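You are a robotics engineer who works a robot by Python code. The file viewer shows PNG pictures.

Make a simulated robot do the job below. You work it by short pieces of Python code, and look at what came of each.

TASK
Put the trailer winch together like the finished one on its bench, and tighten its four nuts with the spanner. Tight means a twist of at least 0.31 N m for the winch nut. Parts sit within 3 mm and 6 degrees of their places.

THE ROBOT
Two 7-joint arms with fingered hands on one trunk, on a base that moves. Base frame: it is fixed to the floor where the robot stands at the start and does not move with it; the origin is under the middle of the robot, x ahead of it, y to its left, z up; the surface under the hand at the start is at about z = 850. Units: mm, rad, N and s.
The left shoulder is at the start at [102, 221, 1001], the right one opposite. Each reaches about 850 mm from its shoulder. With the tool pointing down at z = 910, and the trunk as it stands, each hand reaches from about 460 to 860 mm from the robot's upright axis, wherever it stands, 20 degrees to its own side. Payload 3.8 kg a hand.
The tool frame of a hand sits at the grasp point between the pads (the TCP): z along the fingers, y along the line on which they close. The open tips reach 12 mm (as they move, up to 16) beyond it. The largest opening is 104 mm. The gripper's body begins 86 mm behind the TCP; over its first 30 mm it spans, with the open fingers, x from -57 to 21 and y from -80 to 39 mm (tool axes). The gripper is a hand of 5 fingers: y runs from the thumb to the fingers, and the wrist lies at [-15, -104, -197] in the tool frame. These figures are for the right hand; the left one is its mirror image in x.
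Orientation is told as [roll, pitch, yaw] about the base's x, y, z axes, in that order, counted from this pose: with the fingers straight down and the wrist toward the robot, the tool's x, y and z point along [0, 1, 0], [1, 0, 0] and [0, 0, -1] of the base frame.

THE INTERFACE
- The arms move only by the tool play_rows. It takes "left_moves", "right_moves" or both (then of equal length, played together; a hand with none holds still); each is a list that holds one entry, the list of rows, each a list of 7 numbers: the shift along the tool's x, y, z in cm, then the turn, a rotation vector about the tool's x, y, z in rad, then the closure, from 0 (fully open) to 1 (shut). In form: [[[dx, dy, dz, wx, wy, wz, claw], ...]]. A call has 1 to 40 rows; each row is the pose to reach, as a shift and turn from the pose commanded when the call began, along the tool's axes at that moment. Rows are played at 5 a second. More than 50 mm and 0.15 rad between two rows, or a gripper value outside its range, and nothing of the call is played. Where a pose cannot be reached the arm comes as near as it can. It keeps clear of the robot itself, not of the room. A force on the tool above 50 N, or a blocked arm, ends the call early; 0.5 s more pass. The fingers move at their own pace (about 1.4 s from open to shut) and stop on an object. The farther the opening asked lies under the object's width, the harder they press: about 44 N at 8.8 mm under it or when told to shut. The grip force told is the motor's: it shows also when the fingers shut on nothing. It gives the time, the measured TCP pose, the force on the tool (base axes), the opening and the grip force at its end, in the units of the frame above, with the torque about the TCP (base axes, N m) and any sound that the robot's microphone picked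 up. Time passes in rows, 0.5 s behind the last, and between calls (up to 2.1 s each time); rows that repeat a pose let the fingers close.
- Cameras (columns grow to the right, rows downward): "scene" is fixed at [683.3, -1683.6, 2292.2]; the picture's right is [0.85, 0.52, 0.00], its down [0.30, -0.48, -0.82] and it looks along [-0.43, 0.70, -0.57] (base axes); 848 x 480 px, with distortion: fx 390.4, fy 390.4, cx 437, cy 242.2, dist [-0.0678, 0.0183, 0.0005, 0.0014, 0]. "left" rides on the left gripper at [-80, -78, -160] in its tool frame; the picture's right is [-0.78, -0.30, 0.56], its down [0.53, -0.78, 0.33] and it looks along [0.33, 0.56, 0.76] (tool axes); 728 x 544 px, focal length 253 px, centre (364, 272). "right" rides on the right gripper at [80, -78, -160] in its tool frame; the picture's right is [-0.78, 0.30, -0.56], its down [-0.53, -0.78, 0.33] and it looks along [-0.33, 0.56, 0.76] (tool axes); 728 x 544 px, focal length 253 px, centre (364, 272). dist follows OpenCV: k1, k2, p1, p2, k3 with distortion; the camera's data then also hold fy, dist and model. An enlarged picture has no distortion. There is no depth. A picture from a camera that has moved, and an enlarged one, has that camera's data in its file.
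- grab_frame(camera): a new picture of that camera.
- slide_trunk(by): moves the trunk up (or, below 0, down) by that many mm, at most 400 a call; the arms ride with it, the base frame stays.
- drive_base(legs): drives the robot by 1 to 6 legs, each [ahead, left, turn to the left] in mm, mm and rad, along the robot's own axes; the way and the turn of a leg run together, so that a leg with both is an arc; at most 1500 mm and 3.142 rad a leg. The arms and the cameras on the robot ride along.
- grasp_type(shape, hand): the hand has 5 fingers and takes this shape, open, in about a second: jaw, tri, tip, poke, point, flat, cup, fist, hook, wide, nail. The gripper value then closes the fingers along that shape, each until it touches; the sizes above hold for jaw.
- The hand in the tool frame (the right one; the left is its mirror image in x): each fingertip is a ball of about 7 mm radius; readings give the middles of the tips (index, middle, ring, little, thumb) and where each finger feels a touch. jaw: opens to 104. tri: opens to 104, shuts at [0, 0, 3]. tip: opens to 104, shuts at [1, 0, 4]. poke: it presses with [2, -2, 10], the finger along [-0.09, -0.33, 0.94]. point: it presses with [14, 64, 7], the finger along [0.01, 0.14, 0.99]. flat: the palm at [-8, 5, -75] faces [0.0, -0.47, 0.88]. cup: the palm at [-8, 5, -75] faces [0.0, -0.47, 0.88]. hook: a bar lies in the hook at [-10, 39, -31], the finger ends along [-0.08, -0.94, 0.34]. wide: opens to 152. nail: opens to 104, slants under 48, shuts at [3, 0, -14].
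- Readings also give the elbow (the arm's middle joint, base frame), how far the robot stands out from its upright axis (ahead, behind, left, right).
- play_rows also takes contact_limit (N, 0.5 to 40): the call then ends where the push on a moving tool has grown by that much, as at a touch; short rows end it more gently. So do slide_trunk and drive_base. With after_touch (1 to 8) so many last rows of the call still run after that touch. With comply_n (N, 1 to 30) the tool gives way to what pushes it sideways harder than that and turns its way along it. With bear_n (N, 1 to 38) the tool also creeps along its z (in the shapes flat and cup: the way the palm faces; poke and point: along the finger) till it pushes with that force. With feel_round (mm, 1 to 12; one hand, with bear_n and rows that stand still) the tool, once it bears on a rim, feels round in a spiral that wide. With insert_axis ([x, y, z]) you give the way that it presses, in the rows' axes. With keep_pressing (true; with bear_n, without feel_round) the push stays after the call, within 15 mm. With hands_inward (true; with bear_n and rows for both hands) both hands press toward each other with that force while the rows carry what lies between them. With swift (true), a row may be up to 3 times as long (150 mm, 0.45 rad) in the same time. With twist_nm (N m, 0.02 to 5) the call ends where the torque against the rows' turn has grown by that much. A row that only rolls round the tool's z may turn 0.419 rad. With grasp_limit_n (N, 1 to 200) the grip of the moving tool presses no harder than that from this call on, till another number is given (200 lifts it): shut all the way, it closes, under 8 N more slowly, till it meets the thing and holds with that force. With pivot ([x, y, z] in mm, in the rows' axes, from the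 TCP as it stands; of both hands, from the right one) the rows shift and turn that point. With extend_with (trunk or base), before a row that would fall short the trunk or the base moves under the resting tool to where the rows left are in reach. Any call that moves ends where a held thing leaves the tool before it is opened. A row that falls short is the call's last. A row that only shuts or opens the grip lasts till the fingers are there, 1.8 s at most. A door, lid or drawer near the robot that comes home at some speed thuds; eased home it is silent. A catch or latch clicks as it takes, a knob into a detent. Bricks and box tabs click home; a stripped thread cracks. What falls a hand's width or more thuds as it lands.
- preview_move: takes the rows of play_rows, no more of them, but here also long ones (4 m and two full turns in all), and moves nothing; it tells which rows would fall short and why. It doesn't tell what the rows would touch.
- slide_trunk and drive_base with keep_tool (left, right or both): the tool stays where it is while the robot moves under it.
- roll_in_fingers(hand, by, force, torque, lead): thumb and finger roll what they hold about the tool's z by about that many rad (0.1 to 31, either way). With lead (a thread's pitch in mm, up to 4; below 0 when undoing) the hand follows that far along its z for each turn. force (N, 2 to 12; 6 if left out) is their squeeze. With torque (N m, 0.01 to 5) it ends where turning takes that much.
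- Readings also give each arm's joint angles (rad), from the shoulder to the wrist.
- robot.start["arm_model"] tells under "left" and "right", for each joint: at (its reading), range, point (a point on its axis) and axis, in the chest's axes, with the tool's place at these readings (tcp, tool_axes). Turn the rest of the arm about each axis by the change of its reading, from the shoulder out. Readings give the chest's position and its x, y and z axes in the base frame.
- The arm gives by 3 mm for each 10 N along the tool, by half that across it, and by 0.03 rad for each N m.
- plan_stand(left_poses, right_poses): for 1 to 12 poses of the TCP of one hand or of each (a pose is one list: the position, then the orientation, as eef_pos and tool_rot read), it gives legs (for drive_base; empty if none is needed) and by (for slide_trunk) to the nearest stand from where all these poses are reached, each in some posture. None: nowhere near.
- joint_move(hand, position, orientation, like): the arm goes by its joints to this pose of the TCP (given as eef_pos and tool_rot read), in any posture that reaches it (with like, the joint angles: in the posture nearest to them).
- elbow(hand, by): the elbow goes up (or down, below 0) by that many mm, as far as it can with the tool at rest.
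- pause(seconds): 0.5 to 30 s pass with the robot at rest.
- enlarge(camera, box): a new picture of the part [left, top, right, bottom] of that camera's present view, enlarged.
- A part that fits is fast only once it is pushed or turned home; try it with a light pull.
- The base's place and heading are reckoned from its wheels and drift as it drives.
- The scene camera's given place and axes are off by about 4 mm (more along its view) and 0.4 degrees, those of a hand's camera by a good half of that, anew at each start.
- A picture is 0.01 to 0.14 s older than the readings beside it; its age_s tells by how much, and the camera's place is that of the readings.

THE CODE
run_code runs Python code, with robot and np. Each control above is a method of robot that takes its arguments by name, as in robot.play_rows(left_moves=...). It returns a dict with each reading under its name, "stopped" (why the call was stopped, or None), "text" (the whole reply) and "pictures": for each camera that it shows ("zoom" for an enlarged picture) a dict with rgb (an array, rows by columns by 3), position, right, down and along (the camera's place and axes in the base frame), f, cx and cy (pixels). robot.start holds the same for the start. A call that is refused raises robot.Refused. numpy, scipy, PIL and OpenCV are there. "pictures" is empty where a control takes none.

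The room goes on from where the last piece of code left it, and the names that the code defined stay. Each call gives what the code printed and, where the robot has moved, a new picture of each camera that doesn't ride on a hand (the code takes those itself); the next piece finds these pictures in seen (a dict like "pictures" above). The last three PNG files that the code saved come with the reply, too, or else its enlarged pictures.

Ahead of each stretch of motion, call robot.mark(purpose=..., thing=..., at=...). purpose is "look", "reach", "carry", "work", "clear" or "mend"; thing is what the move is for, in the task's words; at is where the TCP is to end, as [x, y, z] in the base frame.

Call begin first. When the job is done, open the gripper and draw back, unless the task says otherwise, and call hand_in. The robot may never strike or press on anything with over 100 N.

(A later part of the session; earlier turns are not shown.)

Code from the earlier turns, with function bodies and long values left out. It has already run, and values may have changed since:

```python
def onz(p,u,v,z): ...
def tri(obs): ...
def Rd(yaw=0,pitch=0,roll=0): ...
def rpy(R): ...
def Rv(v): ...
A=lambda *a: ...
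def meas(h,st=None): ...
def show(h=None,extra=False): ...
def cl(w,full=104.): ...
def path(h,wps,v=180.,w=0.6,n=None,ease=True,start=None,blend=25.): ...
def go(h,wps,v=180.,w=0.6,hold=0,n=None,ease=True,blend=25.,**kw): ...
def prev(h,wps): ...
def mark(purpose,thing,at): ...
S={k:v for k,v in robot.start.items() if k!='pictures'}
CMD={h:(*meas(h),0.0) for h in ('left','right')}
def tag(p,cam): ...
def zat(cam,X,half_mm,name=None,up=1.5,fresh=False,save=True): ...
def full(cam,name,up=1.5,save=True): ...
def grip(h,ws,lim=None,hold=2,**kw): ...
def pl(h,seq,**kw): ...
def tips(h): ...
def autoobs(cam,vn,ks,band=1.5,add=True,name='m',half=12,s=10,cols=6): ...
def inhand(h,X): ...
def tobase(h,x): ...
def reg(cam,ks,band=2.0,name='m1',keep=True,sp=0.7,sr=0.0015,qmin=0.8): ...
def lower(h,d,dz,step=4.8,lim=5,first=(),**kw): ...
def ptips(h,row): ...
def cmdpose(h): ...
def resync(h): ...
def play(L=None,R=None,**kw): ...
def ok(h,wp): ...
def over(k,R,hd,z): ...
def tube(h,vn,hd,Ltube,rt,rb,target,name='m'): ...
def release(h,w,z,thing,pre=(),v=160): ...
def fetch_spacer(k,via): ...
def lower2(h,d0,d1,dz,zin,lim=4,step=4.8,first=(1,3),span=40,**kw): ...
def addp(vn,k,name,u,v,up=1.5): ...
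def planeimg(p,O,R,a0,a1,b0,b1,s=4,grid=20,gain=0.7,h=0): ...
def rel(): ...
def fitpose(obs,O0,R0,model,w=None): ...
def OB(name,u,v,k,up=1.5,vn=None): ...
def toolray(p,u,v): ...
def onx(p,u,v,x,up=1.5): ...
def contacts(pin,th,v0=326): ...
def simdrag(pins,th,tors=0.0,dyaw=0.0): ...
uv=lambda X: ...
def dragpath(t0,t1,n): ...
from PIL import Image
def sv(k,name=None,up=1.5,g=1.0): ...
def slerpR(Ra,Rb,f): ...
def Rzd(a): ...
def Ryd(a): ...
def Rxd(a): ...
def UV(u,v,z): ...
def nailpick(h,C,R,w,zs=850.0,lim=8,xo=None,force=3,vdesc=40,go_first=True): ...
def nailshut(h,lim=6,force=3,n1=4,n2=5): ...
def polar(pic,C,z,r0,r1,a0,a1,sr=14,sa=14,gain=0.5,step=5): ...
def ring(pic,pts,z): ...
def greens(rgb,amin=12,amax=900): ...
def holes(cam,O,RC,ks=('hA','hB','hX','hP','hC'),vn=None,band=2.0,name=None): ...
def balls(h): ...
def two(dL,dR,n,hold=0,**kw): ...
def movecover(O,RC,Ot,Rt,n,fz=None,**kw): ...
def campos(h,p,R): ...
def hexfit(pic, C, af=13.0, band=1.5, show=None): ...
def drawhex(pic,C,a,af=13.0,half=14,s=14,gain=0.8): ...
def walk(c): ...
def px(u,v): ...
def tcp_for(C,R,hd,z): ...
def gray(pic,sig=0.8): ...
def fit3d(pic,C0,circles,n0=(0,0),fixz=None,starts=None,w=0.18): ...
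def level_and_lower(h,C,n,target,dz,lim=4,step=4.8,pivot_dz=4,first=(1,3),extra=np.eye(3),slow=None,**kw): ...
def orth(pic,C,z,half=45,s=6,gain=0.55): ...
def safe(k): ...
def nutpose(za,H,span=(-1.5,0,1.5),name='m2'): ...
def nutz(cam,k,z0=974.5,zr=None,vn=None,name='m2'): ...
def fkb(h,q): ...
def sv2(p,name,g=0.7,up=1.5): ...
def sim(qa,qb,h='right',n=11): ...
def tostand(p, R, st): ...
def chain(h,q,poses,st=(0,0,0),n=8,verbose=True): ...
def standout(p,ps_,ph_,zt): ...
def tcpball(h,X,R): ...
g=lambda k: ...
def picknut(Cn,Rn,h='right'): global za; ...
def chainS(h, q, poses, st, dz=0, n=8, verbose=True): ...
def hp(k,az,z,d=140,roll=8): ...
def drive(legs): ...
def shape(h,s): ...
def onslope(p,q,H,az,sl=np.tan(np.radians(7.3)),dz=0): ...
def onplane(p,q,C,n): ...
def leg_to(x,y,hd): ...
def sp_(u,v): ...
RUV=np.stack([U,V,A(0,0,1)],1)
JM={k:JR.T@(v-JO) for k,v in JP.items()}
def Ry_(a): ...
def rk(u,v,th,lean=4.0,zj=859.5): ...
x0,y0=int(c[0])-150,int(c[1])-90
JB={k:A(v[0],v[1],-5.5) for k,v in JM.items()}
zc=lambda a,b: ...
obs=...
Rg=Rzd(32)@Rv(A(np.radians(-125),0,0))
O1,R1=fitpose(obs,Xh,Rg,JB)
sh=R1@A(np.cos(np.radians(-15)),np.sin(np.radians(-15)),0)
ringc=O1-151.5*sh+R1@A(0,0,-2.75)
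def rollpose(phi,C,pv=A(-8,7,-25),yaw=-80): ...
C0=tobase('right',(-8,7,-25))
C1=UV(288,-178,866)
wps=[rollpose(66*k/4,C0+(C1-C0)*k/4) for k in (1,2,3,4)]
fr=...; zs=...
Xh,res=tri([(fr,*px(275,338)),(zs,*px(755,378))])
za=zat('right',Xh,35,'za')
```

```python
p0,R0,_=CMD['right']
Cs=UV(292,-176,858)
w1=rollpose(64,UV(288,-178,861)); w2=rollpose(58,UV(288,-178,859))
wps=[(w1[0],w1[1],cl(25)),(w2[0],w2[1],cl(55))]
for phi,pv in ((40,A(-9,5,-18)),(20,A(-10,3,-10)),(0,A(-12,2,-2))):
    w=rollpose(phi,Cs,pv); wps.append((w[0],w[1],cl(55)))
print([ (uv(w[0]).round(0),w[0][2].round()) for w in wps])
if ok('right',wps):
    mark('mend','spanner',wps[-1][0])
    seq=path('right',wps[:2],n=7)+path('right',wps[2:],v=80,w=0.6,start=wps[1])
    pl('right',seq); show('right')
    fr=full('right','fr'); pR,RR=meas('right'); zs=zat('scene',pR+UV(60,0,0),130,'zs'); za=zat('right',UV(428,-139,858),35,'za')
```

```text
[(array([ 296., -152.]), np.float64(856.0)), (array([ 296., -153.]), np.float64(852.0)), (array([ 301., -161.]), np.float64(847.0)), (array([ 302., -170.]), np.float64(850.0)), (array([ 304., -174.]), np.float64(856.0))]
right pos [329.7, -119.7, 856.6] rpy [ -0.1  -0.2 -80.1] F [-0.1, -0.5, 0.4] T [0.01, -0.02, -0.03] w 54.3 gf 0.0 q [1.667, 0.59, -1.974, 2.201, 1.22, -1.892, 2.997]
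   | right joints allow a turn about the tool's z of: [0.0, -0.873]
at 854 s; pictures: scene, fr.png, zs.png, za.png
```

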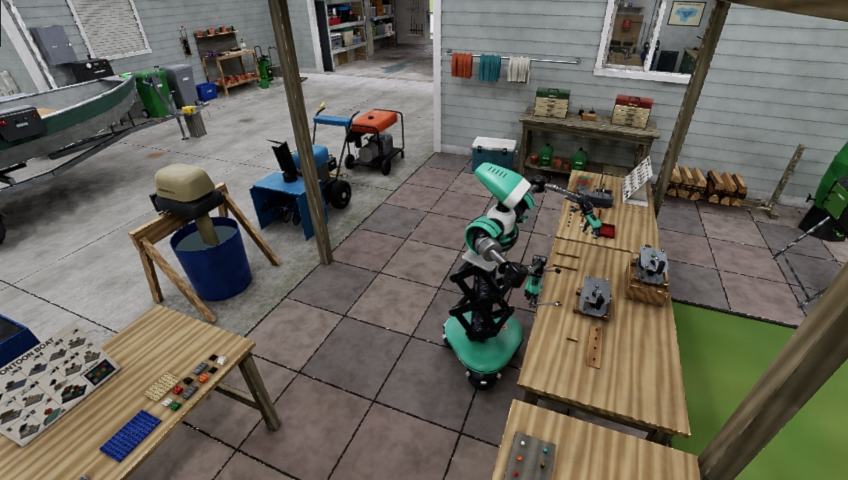

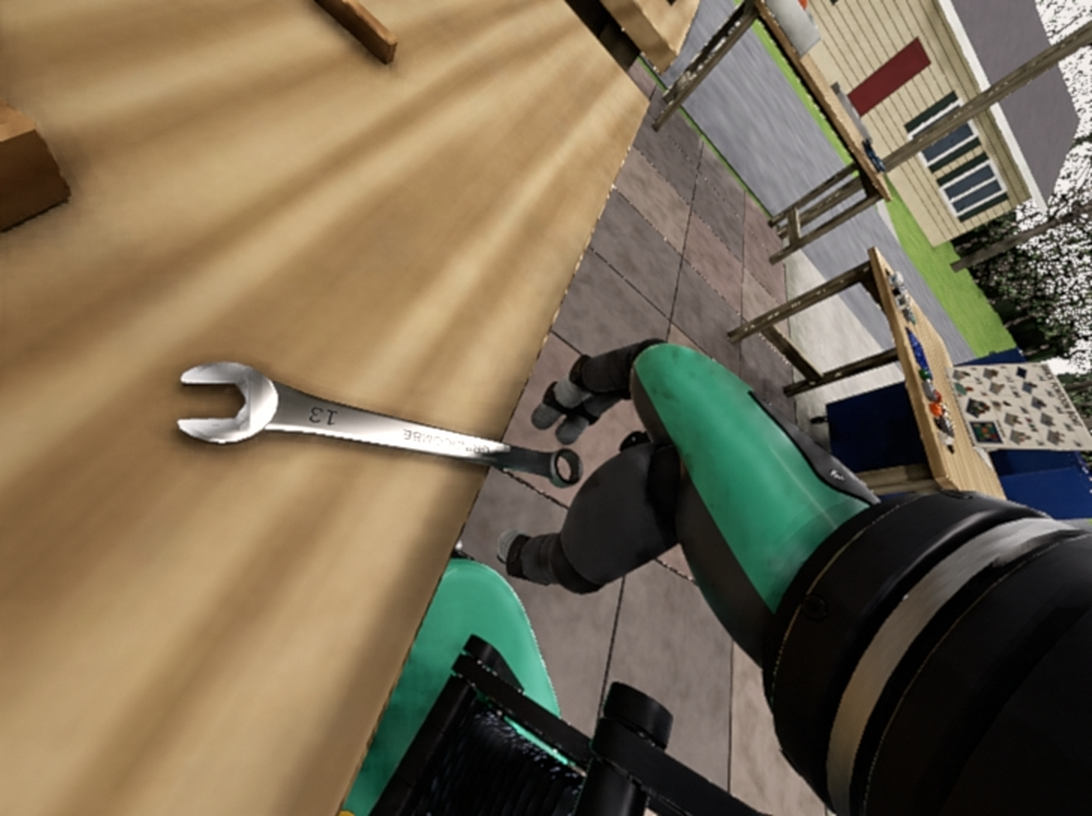

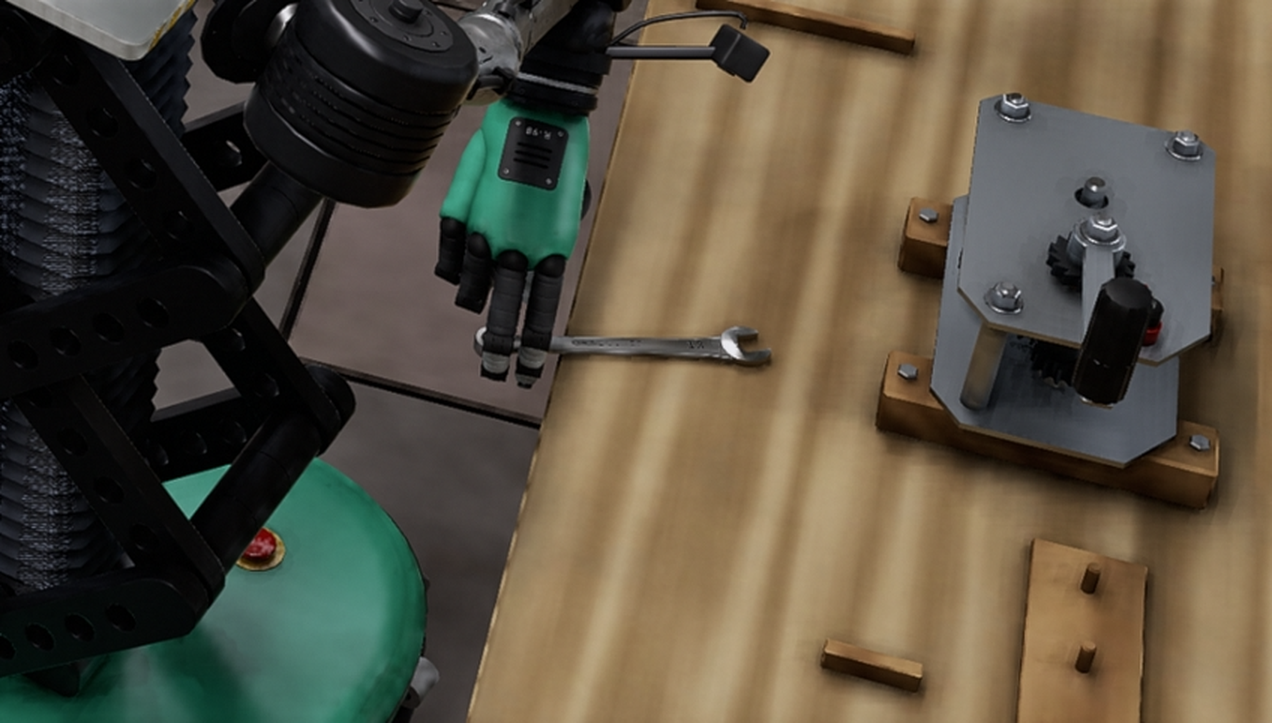

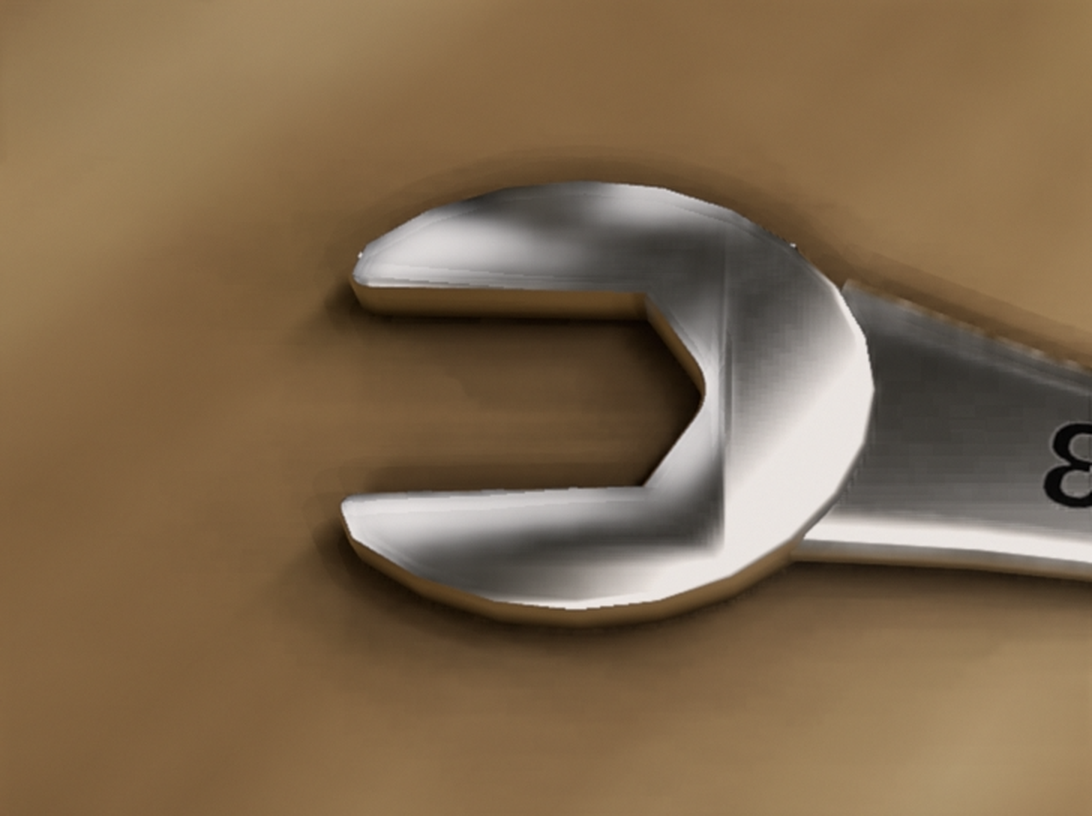

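```python
P={k:onz(za,*px(*q),858) for k,q in dict(tL=(345,498),cL=(643,487),cR=(648,292),tR=(356,284),bot=(705,392),sL=(803,540),sR=(848,287),oL=(570,608),oR=(600,183),back=(874,392)).items()}
d=(P['tL']-P['cL'])+(P['tR']-P['cR']); d/=np.linalg.norm(d); azj=np.degrees(np.arctan2(d[1],d[0])); Oj=(P['cL']+P['cR'])/2+3.9*d
print('jaw az',azj,'centre',Oj,uv(Oj))
for k in P: print(k,(Rzd(-azj)@(P[k]-Oj)).round(1))
im=planeimg(fr,A(0,0,857),RUV,265,455,-205,-105,s=6,grid=10); im=Image.fromarray(np.asarray(im)); im.save('pl.png')
print(S['right_fingertips'])
```

```text
jaw az 45.42916400418558 centre [447.188 -60.776 858.   ] [ 429.841 -137.506]
tL [10.   6.9  0. ]
cL [-3.8  6.7  0. ]
cR [-4.  -6.7  0. ]
tR [ 9.9 -6.9  0. ]
bot [-6.9  0.3  0. ]
sL [-11.9  10.7   0. ]
sR [-14.7  -7.3   0. ]
oL [-0.3 14.5  0. ]
oR [ -1.6 -14.4   0. ]
back [-15.9   0.3   0. ]
[[8.0, 33.5, 3.1], [-9.4, 35.1, 4.4], [-25.0, -8.1, -55.8], [-36.1, -7.9, -62.3], [0.0, -35.4, 2.9]]
at 854 s; pictures: pl.png
```

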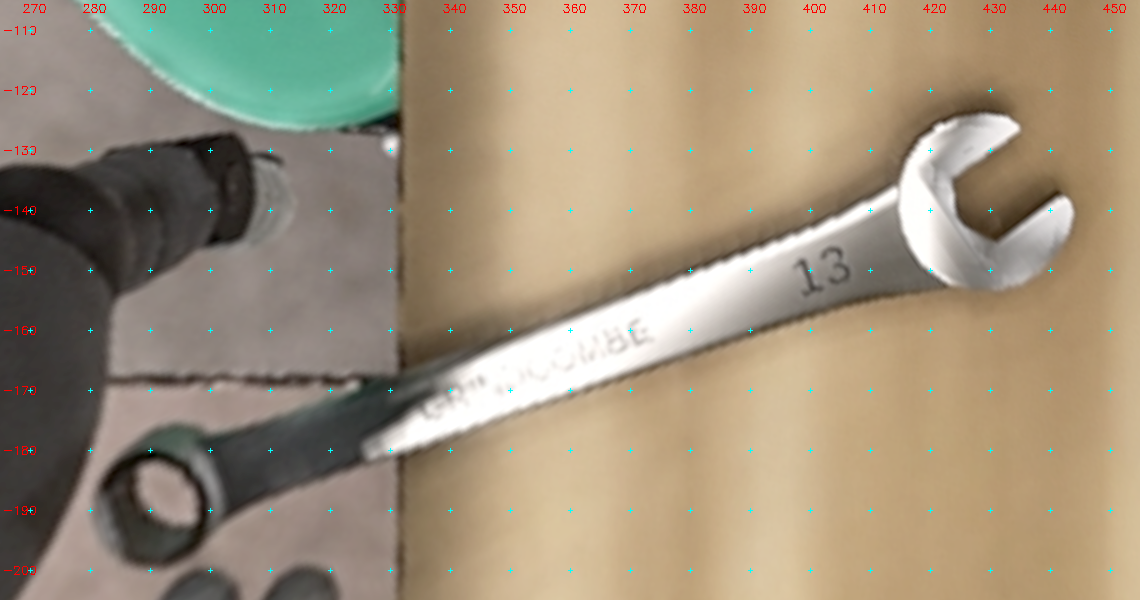

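```python
Pg=UV(308.5,-183,855.3); Rg=Rd(-65)
wps=[(UV(305,-183,855.5),Rd(-70),cl(32)),(Pg,Rg,cl(22))]
if ok('right',wps):
    mark('reach','spanner',Pg)
    seq=path('right',wps,n=6)+[(Pg,Rg,cl(22))]
    pl('right',seq,contact_limit=5); show('right')
    zb=zat('right',Pg,35,'zb'); print(S['right_fingertips'])
    fr=full('right','fr',save=False); im=planeimg(fr,A(0,0,855),RUV,265,365,-215,-150,s=9,grid=10); Image.fromarray(np.asarray(im)).save('pl.png')
```

```text
right pos [336.2, -125.8, 855.5] rpy [ -0.2  -0.2 -65. ] F [0.2, -0.7, 1.4] T [0.01, -0.01, 0.04] w 19.0 gf 0.2 q [1.733, 0.644, -2.061, 2.29, 1.065, -1.81, 2.78]
   | right_touch: [[7.9, 7.5, 3.7], [-9.9, 9.9, 2.5], -, -, [1.8, -4.5, 1.9]]
   | right joints allow a turn about the tool's z of: [0.349, -0.698]
[[7.7, 13.3, 3.3], [-8.8, 13.9, 2.6], [-25.6, -6.0, -58.8], [-36.0, -7.8, -63.3], [1.9, -10.6, 1.1]]
at 856 s; pictures: scene, zb.png, pl.png
```

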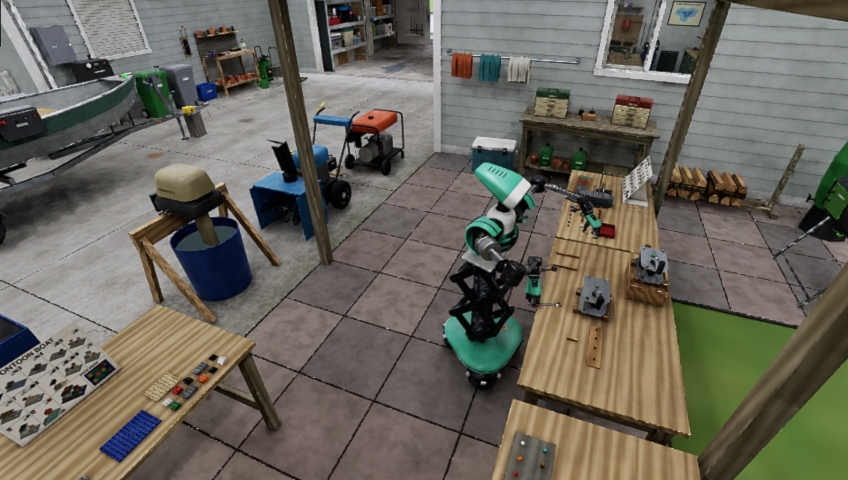

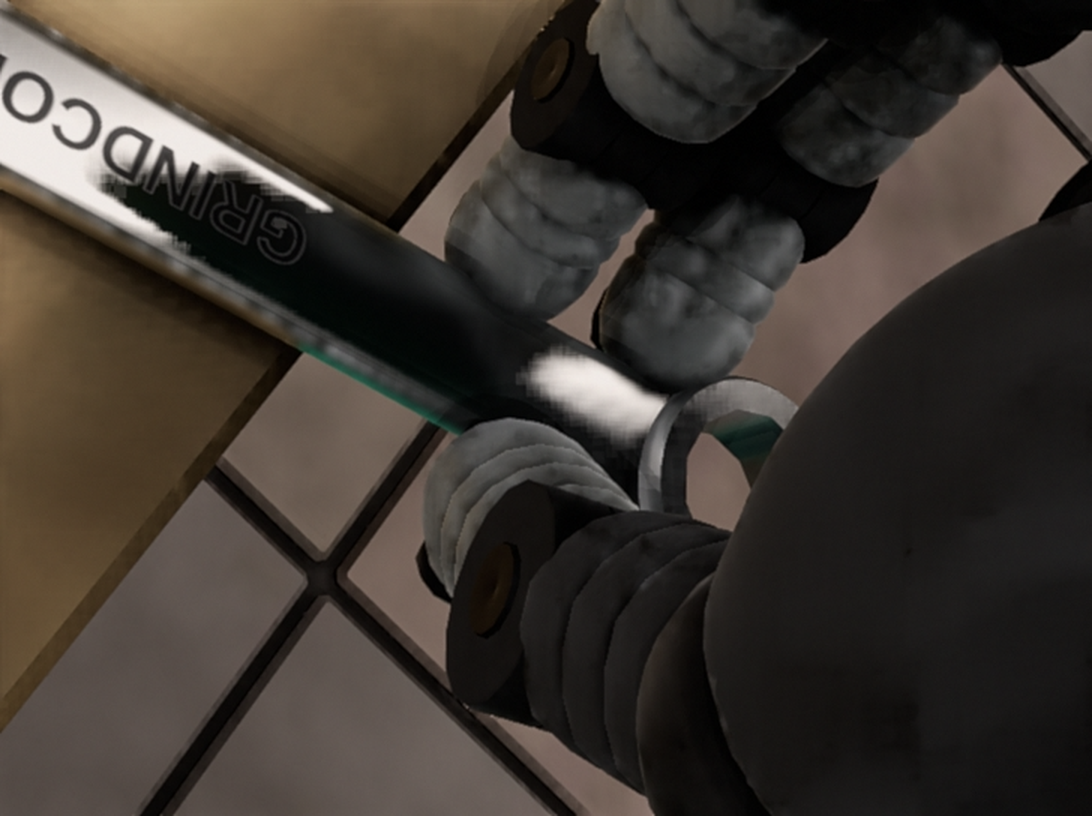

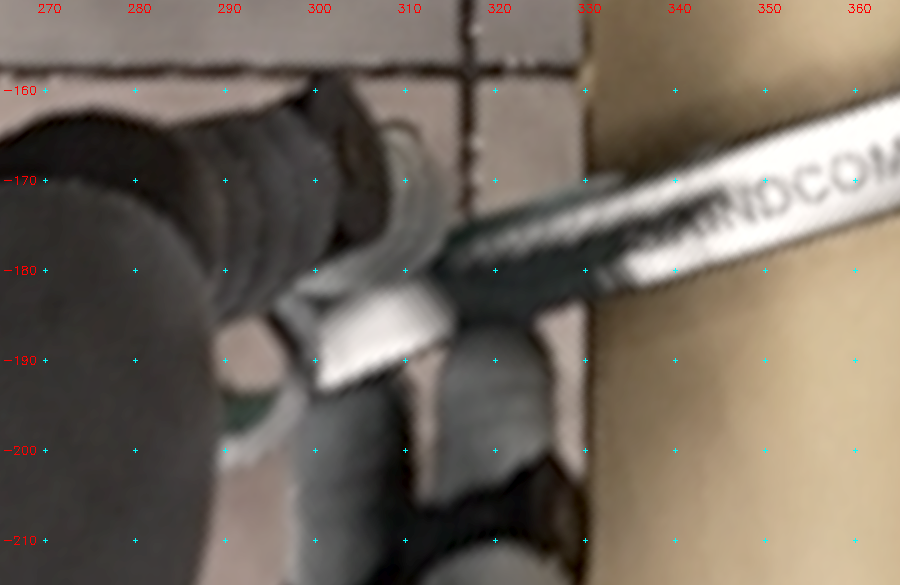

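```python
P2=Pg+A(0,0,-0.6)
mark('mend','spanner',P2)
pl('right',[(P2,Rg,1.0)]*4,grasp_limit_n=22); show('right'); print(S['right_fingertips'])
za=zat('right',UV(430,-138,858),35,'za')
fr=full('right','fr')
```

```text
STOPPED: stopped in row 4 (right hand): the held thing left the tool; the commanded pose is now the measured one
right pos [336.1, -125.9, 855.1] rpy [ -0.2  -0.2 -65.1] F [0.4, 0.1, 0.3] T [0.0, -0.02, -0.02] w 0.3 gf 1.0 q [1.733, 0.644, -2.061, 2.288, 1.063, -1.81, 2.78]
   | left_mean force: [-0.13, -0.4, -0.49]
   | right_mean force: [-0.17, 0.02, 1.11]
   | right joints allow a turn about the tool's z of: [0.349, -0.698]
   | heard: thud, thud
   | stopped in row 4 (right hand): the held thing left the tool; the commanded pose is now the measured one
[[9.1, 7.8, 3.2], [-9.3, 7.7, 4.3], [-25.2, -6.4, -54.7], [-35.6, -7.2, -61.3], [0.2, -7.2, 3.7]]
at 857 s; pictures: scene, za.png, fr.png
```

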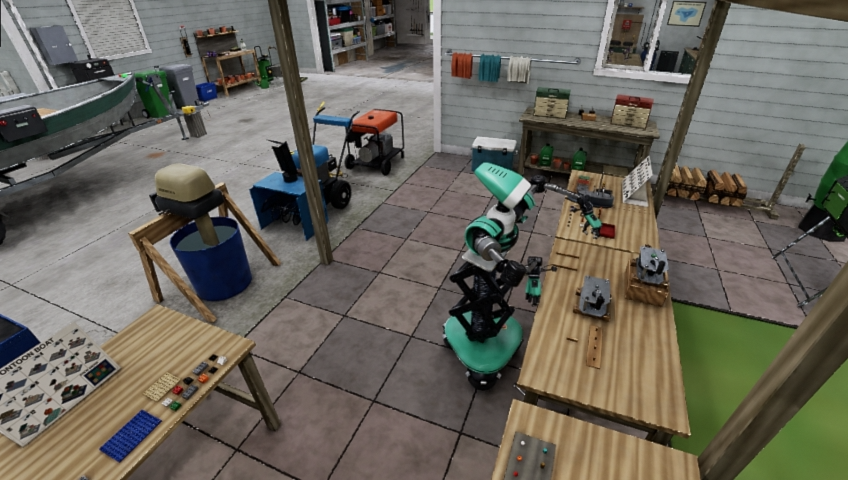

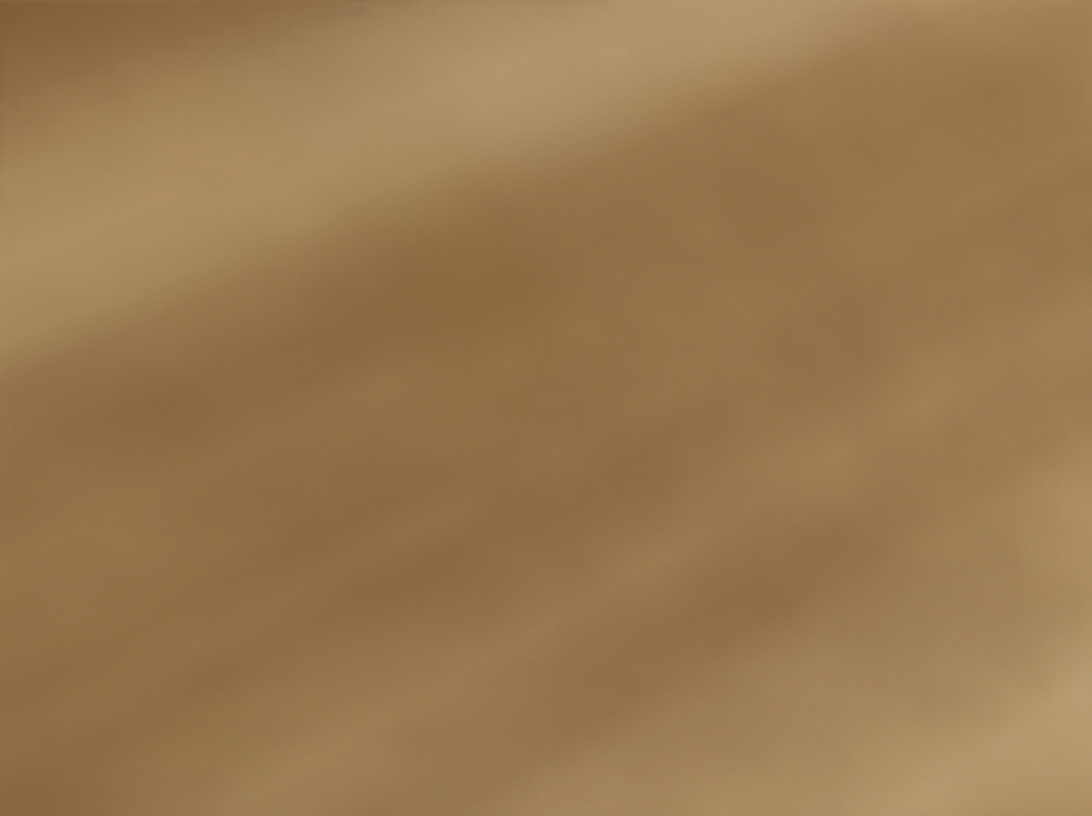

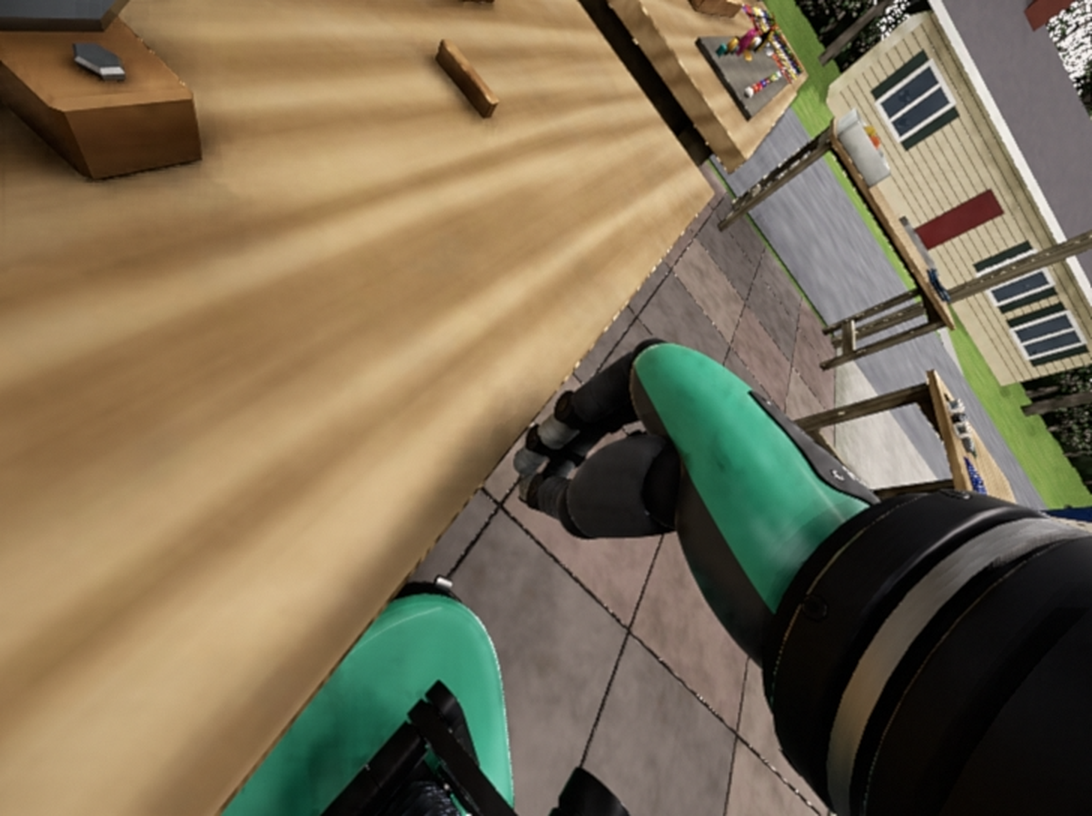

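```python
zs=zat('scene',A(200,-150,0),350,'zs'); 
z2=robot.enlarge(camera='right',box=[250,280,490,460]); 
p2=z2['pictures']['zoom']; sv2(p2,'z2',0.6)
fl=full('left','fl')
```

```text
at 857 s; pictures: zs.png, z2.png, fl.png
```

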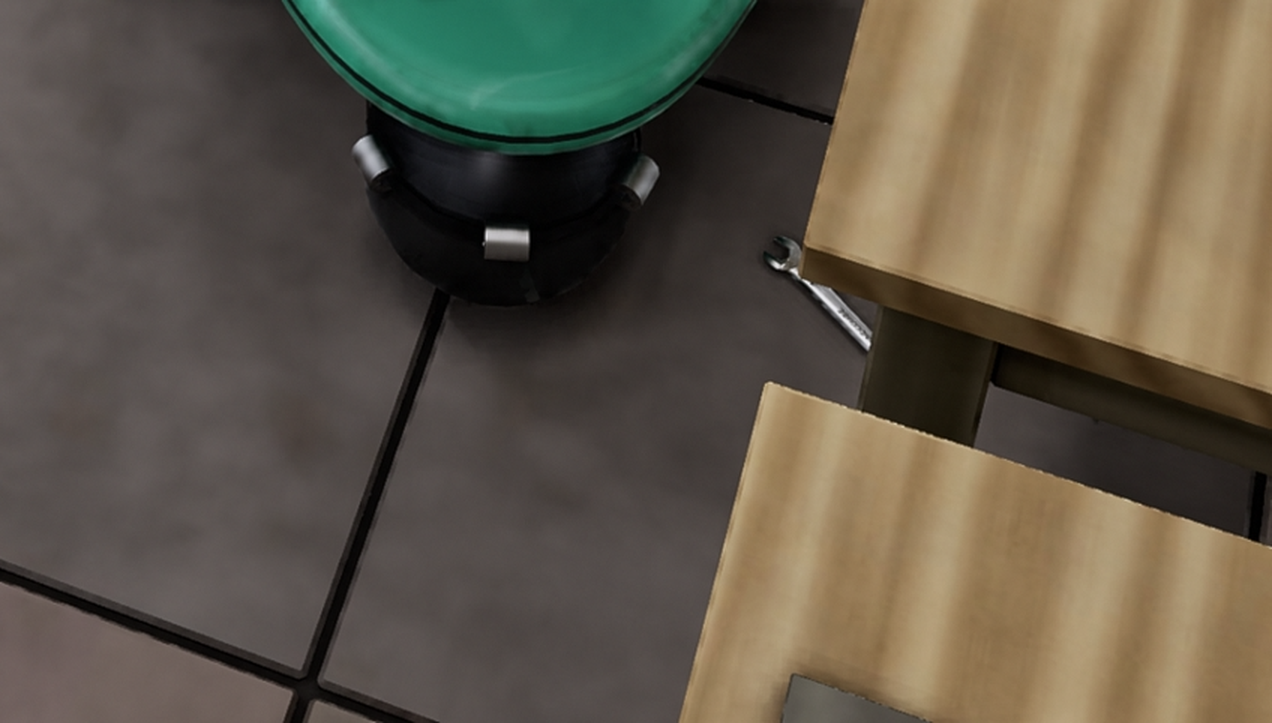

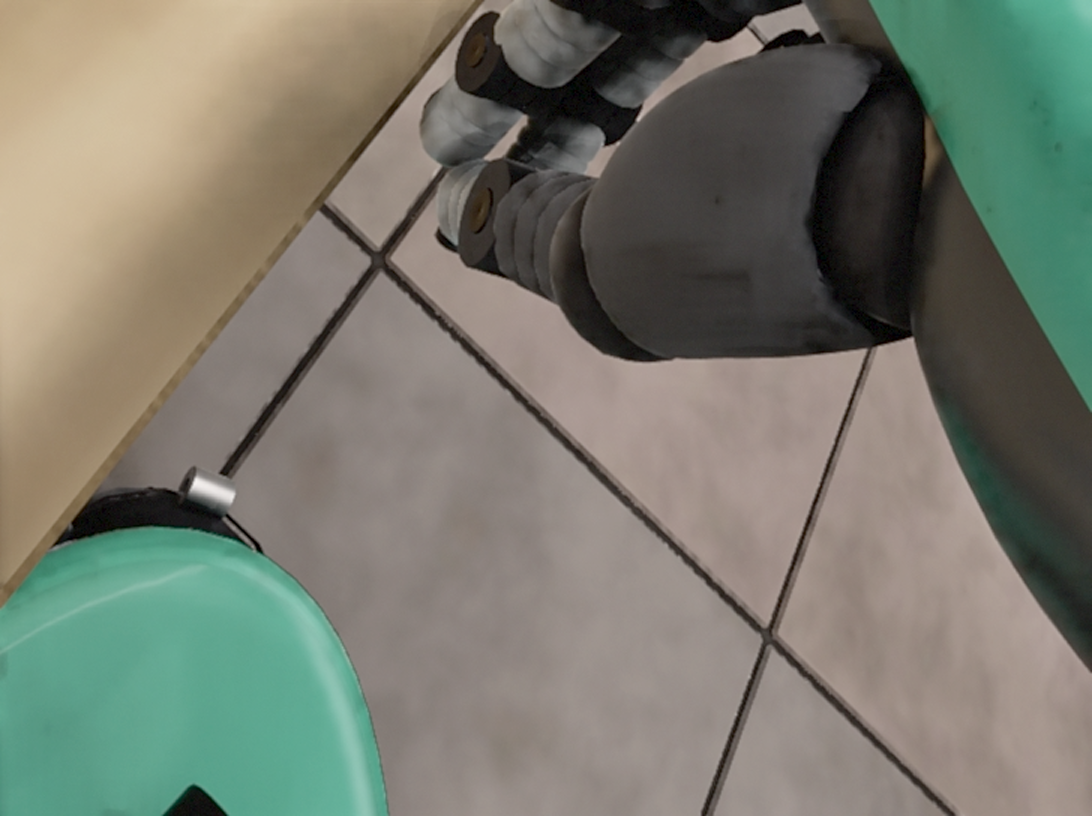

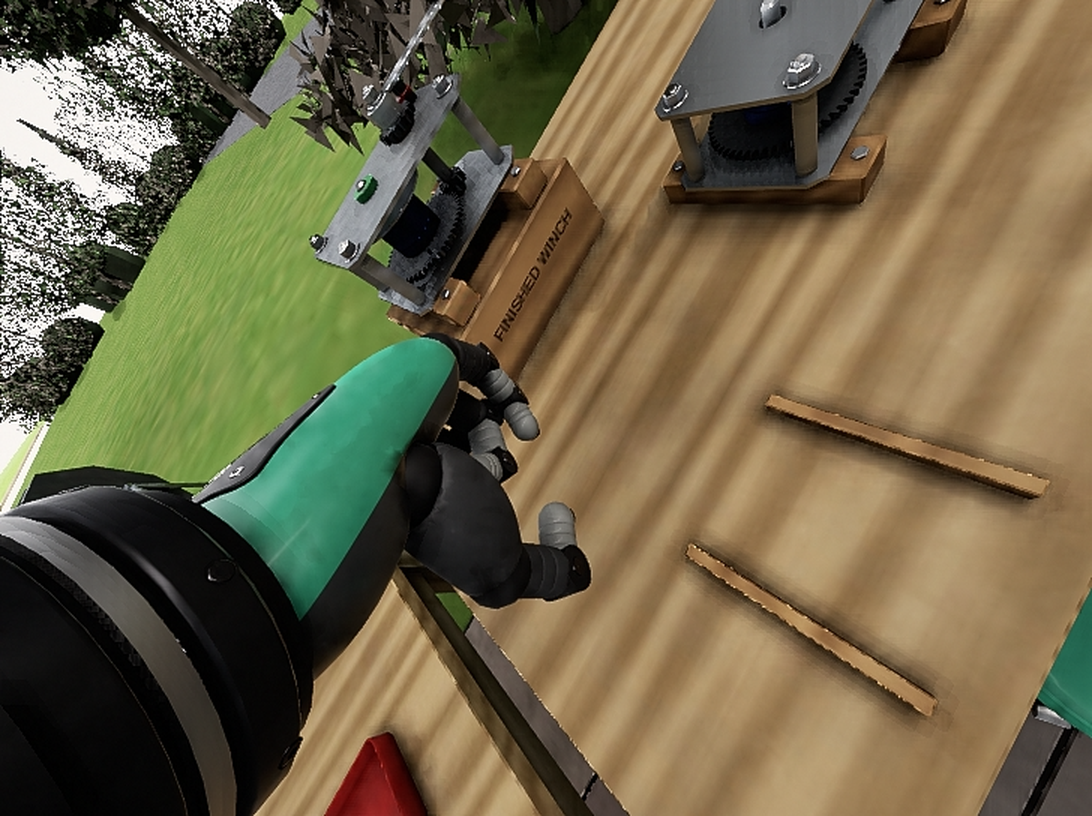

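```python
H=onz(zs,*px(780,252),5); T=onz(zs,*px(868,346),4); d=T-H; d/=np.linalg.norm(d); print(H,uv(H),T,uv(T),np.degrees(np.arctan2(d[1],d[0])))
print('ring',H+149*d,uv(H+149*d),'COM',H+74*d,uv(H+74*d))
for k in ('trunk travel left (down, up)','robot x, y, heading','stands out','chest position','chest axes'): print(k,S[k])
C=H+74*d
for yaw in (-120,-110,60,70):
    for nm in ('right_poses','left_poses'):
        try: print(yaw,nm,robot.plan_stand(**{nm:[[float(C[0]),float(C[1]),-5.0]+[float(a) for a in rpy(Rd(yaw))]]}))
        except Exception as e: print(yaw,e)
zs3=zat('scene',A(200,0,300),900,'zs3')
```

```text
[289.529 -26.783   5.   ] [280.48  -76.652] [377.534 -68.333   4.   ] [ 359.932 -132.852] -25.27344477051647
ring [424.26  -90.393   3.469] [ 402.118 -162.692] COM [356.442 -58.375   4.24 ] [ 340.89  -119.383]
trunk travel left (down, up) [-255.0, 201.0]
robot x, y, heading [-5.6, 53.1, -0.055]
stands out [508.0, 354.0, 578.0, 437.0]
chest position [0.7, 49.6, 1184.0]
chest axes [[0.9926, -0.0561, -0.1075], [0.0565, 0.9984, -0.0001], [0.1074, -0.006, 0.9942]]
-120 right_poses {'stopped': None, 'text': 'legs: None\nby: None', 'legs': None, 'by': None, 'pictures': {}}
-120 left_poses {'stopped': None, 'text': 'legs: None\nby: None', 'legs': None, 'by': None, 'pictures': {}}
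-110 right_poses {'stopped': None, 'text': 'legs: None\nby: None', 'legs': None, 'by': None, 'pictures': {}}
-110 left_poses {'stopped': None, 'text': 'legs: None\nby: None', 'legs': None, 'by': None, 'pictures': {}}
60 right_poses {'stopped': None, 'text': 'legs: None\nby: None', 'legs': None, 'by': None, 'pictures': {}}
60 left_poses {'stopped': None, 'text': 'legs: None\nby: None', 'legs': None, 'by': None, 'pictures': {}}
70 right_poses {'stopped': None, 'text': 'legs: None\nby: None', 'legs': None, 'by': None, 'pictures': {}}
70 left_poses {'stopped': None, 'text': 'legs: None\nby: None', 'legs': None, 'by': None, 'pictures': {}}
at 857 s; pictures: scene, zs3.png
```

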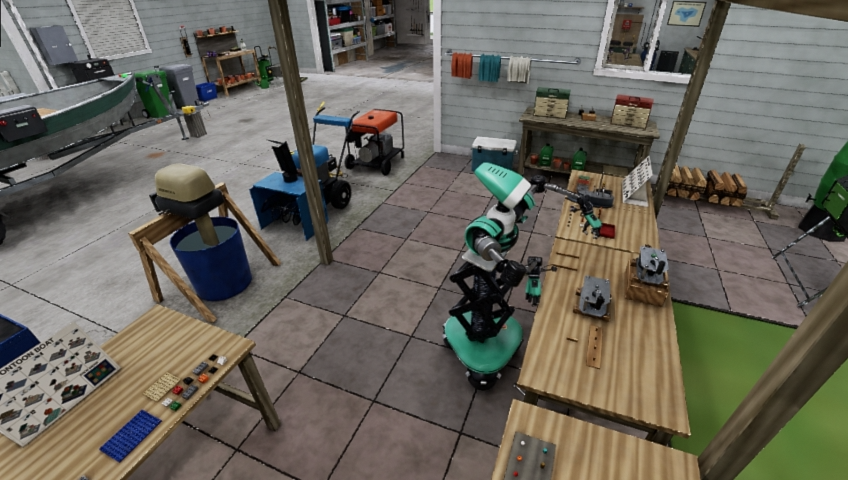

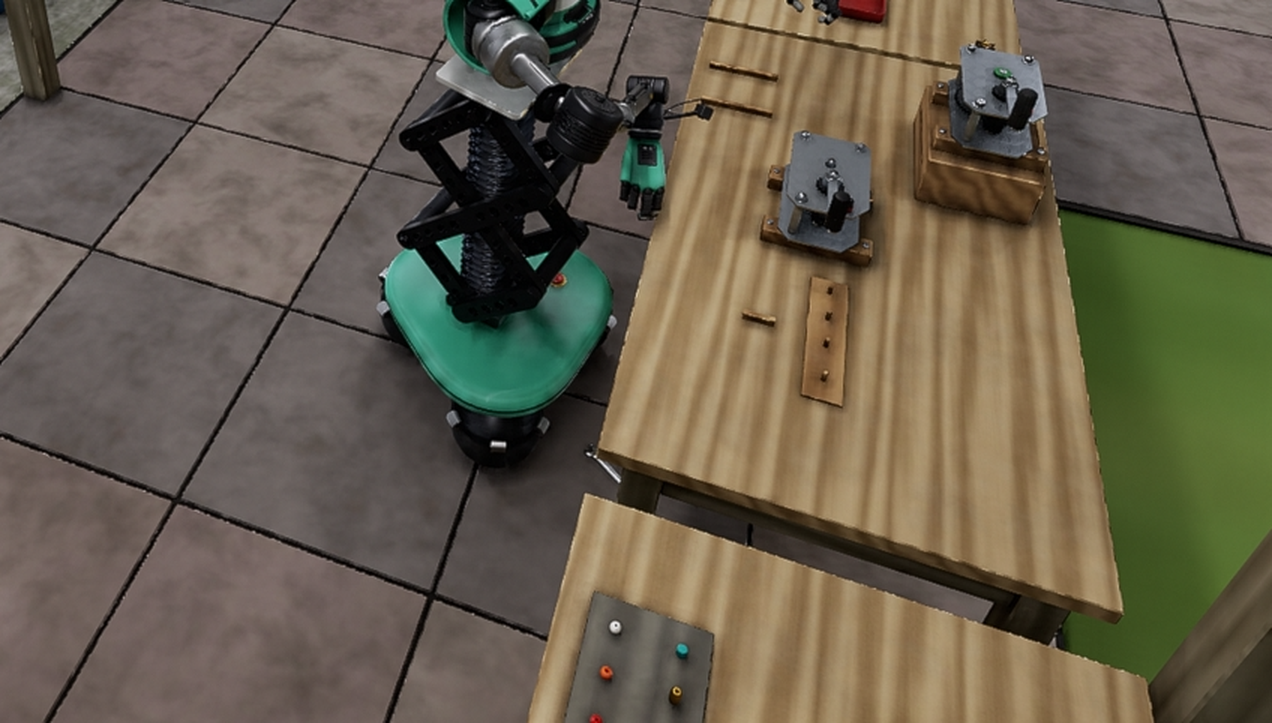

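```python
print(robot.start['arm_model']['right'])
print({k:robot.start[k] for k in ('chest position','chest axes','trunk travel left (down, up)','stands out')})
def ps(p,R,h='right'):
    r=robot.plan_stand(**{h+'_poses':[[float(a) for a in p]+[float(a) for a in rpy(R)]]}); return r['legs'],r['by']
for z in (300,200,150,100,60,30,10):
    print(z,[ (pit,ps(A(100,-350,z),Rd(0,pit))[1]) for pit in (-30,0,15,28,45)])
```

```text
{'at': [2.36387, 0.73705, -0.99763, 1.52978, -1.73905, 2.00975, -2.42548], 'range': [[-1.15192, 2.96706], [-0.40143, 2.56563], [-2.56563, 2.56563], [0.03491, 2.51327], [-2.86234, 2.86234], [-2.00713, 2.00713], [-3.00197, 3.00197]], 'point': [[39.5, -152.1, 0.2], [39.5, -221.1, 0.2], [85.0, -280.0, 46.4], [191.5, -398.9, 177.5], [210.0, -357.2, 276.5], [216.9, -224.7, 455.8], [262.4, -224.7, 424.9]], 'axis': [[0.0, -1.0, 0.0], [0.7128, 0.0, -0.7013], [0.5193, -0.672, 0.5279], [-0.8545, -0.4016, 0.3294], [0.0307, 0.594, 0.8039], [-0.3681, 0.7545, -0.5434], [0.8282, 0.0003, -0.5605]], 'slides': [False, False, False, False, False, False, False], 'tcp': [379.6, -209.6, 303.0], 'tool_axes': [[-0.0002, 1.0, 0.0003], [0.946, 0.0001, 0.3241], [0.3241, 0.0003, -0.946]]}
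{'chest position': [64.1, 0.5, 1014.4], 'chest axes': [[0.9458, 0.0, -0.3246], [0.0, 1.0, 0.0], [0.3246, 0.0, 0.9458]], 'trunk travel left (down, up)': [-100.0, 356.0], 'stands out': [672.0, 316.0, 365.0, 478.0]}
300 [(-30, -200.0), (0, -200.0), (15, -200.0), (28, -200.0), (45, -200.0)]
200 [(-30, None), (0, -200.0), (15, -200.0), (28, -200.0), (45, -200.0)]
150 [(-30, None), (0, None), (15, -200.0), (28, -200.0), (45, -200.0)]
100 [(-30, None), (0, None), (15, None), (28, None), (45, None)]
60 [(-30, None), (0, None), (15, None), (28, None), (45, None)]
30 [(-30, None), (0, None), (15, None), (28, None), (45, None)]
10 [(-30, None), (0, None), (15, None), (28, None), (45, None)]
at 857 s; pictures: scene
```

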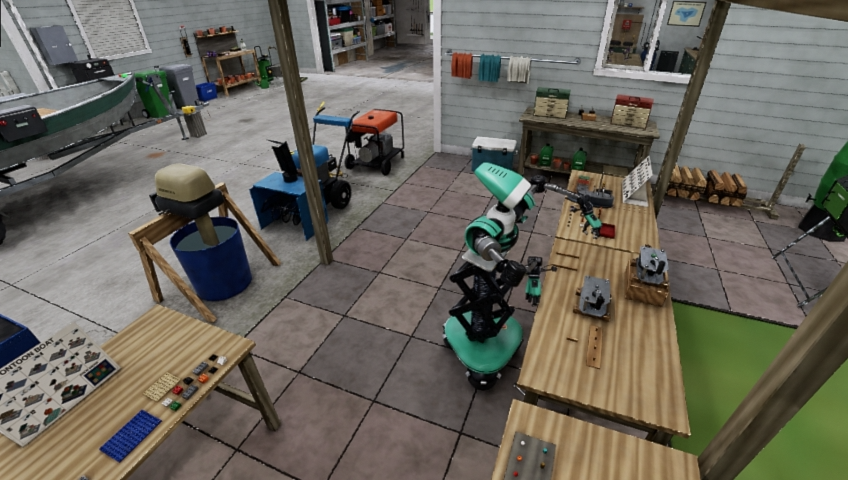

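```python
B=np.array(S['robot x, y, heading'])
def rob(x,y,z): return Rzd(np.degrees(B[2]))@A(x,y,z)+A(B[0],B[1],0)
def torob(X): return Rzd(-np.degrees(B[2]))@(np.array(X)-A(B[0],B[1],0))
for z in (150,200,250):
    print(z,[torob(onz(zs3,*px(*q),z))[:2].round(0).tolist() for q in ((500,414),(455,398),(550,395),(420,345),(590,345),(612,300),(598,262),(385,285),(400,250))])
print('wheels',[torob(onz(zs3,*px(*q),0))[:2].round(0).tolist() for q in ((497,466),(460,452),(535,450),(606,345),(390,340))])
w=A(-15,-104,-197); wn=-w/np.linalg.norm(w)
def Rhang(yaw,dirv=A(0,0,-1)):
    R=Rd(yaw); a=R@wn; b=dirv/np.linalg.norm(dirv); ax=np.cross(a,b); s=np.linalg.norm(ax)
    return Rv(ax/s*np.arctan2(s,a@b))@R
print(np.degrees(rpy(Rhang(0))))
print(prev('right',[(rob(200,-400,700),Rhang(0),0.8),(rob(150,-270,90),Rhang(0),0.8)]))
```

```text
150 [[124.0, -197.0], [18.0, -217.0], [193.0, -87.0], [-128.0, -133.0], [206.0, 97.0], [190.0, 258.0], [106.0, 357.0], [-303.0, -21.0], [-339.0, 103.0]]
200 [[139.0, -232.0], [36.0, -251.0], [207.0, -124.0], [-107.0, -170.0], [219.0, 55.0], [204.0, 212.0], [122.0, 309.0], [-278.0, -60.0], [-312.0, 61.0]]
250 [[154.0, -267.0], [54.0, -286.0], [220.0, -162.0], [-86.0, -206.0], [233.0, 13.0], [218.0, 167.0], [138.0, 261.0], [-252.0, -100.0], [-286.0, 19.0]]
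wheels [[141.0, -220.0], [52.0, -237.0], [193.0, -133.0], [199.0, 246.0], [-264.0, -54.0]]
[-4.354 27.762 -1.077]
right hand would fall short: row 2 (row 2: the arm is stretched; short by 270.0 mm and 0.0 rad; no clear posture reaches the last pose from here; with extend_with the robot looks for a place from which the rows are in reach)
right fingertips at the last pose, as now bent (base frame): [[132.0, -217.0, 84.0], [132.0, -234.0, 86.0], [149.0, -246.0, 144.0], [152.0, -256.0, 151.0], [125.0, -225.0, 91.0]]
at 857 s; pictures: scene
```

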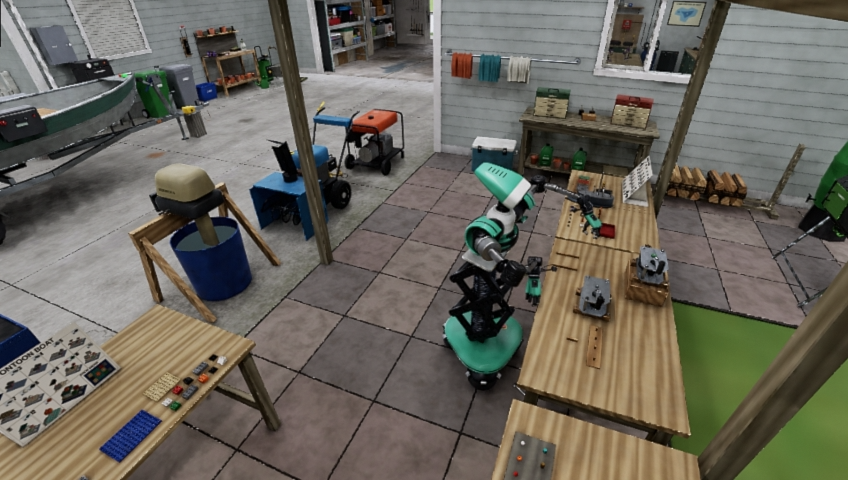

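```python
import time
for (x,y) in ((300,-170),(300,-260),(150,-400),(0,-350)):
    for z in (200,130,90,60):
        sh=A(150,-221,875); P=A(x,y,z)
        t=prev('right',[(rob(250,-400,700),Rhang(-3),0.8),(rob(x,y,z),Rhang(-3,Rzd(-3)@(P-sh)),0.8)]).split('\n')[0]
        print((x,y,z),t[40:300])
```

```text
(300, -170, 200) 2: the arm is stretched; short by 186.0 mm and 0.07 rad; the last pose is in reach with the trunk moved by -200.0 mm; with extend_with the robot looks for a place from which the rows are in reach)
(300, -170, 130) 2: the arm is stretched; short by 260.0 mm and 0.087 rad; the last pose is in reach with the trunk moved by -250.0 mm; with extend_with the robot looks for a place from which the rows are in reach)
(300, -170, 90) 2: the arm is stretched; short by 302.0 mm and 0.087 rad; no clear posture reaches the last pose from here; with extend_with the robot looks for a place from which the rows are in reach)
(300, -170, 60) 2: the arm is stretched; short by 333.0 mm and 0.105 rad; no clear posture reaches the last pose from here; with extend_with the robot looks for a place from which the rows are in reach)
(300, -260, 200) 2: the arm is stretched; short by 180.0 mm and 0.087 rad; the last pose is in reach with the trunk moved by -200.0 mm; with extend_with the robot looks for a place from which the rows are in reach)
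(300, -260, 130) 2: the arm is stretched; short by 255.0 mm and 0.087 rad; the last pose is in reach with the trunk moved by -250.0 mm; with extend_with the robot looks for a place from which the rows are in reach)
(300, -260, 90) 2: the arm is stretched; short by 296.0 mm and 0.087 rad; the last pose is in reach with the trunk moved by -250.0 mm; with extend_with the robot looks for a place from which the rows are in reach)
(300, -260, 60) 2: the arm is stretched; short by 325.0 mm and 0.105 rad; the last pose is in reach with the trunk moved by -250.0 mm; with extend_with the robot looks for a place from which the rows are in reach)
(150, -400, 200) 2: the arm is stretched; short by 168.0 mm and 0.087 rad; the last pose is in reach with the trunk moved by -200.0 mm; with extend_with the robot looks for a place from which the rows are in reach)
(150, -400, 130) 2: joint 3 at its end (1 is at the shoulder); short by 241.0 mm and 0.105 rad; the last pose is in reach with the trunk moved by -250.0 mm; with extend_with the robot looks for a place from which the rows are in reach)
(150, -400, 90) 2: the arm is stretched; short by 284.0 mm and 0.105 rad; the last pose is in reach with the trunk moved by -250.0 mm; with extend_with the robot looks for a place from which the rows are in reach)
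(150, -400, 60) 2: the arm is stretched; short by 316.0 mm and 0.105 rad; the last pose is in reach with the trunk moved by -250.0 mm; with extend_with the robot looks for a place from which the rows are in reach)
(0, -350, 200) 2: the arm is stretched; short by 165.0 mm and 0.087 rad; the last pose is in reach with the trunk moved by -200.0 mm; with extend_with the robot looks for a place from which the rows are in reach)
(0, -350, 130) 2: the arm is stretched; short by 243.0 mm and 0.105 rad; the last pose is in reach with the trunk moved by -250.0 mm; with extend_with the robot looks for a place from which the rows are in reach)
(0, -350, 90) 2: joint 3 at its end (1 is at the shoulder); short by 283.0 mm and 0.105 rad; no clear posture reaches the last pose from here; with extend_with the robot looks for a place from which the rows are in reach)
(0, -350, 60) 2: the arm is stretched; short by 315.0 mm and 0.105 rad; no clear posture reaches the last pose from here; with extend_with the robot looks for a place from which the rows are in reach)
at 857 s; pictures: scene
```

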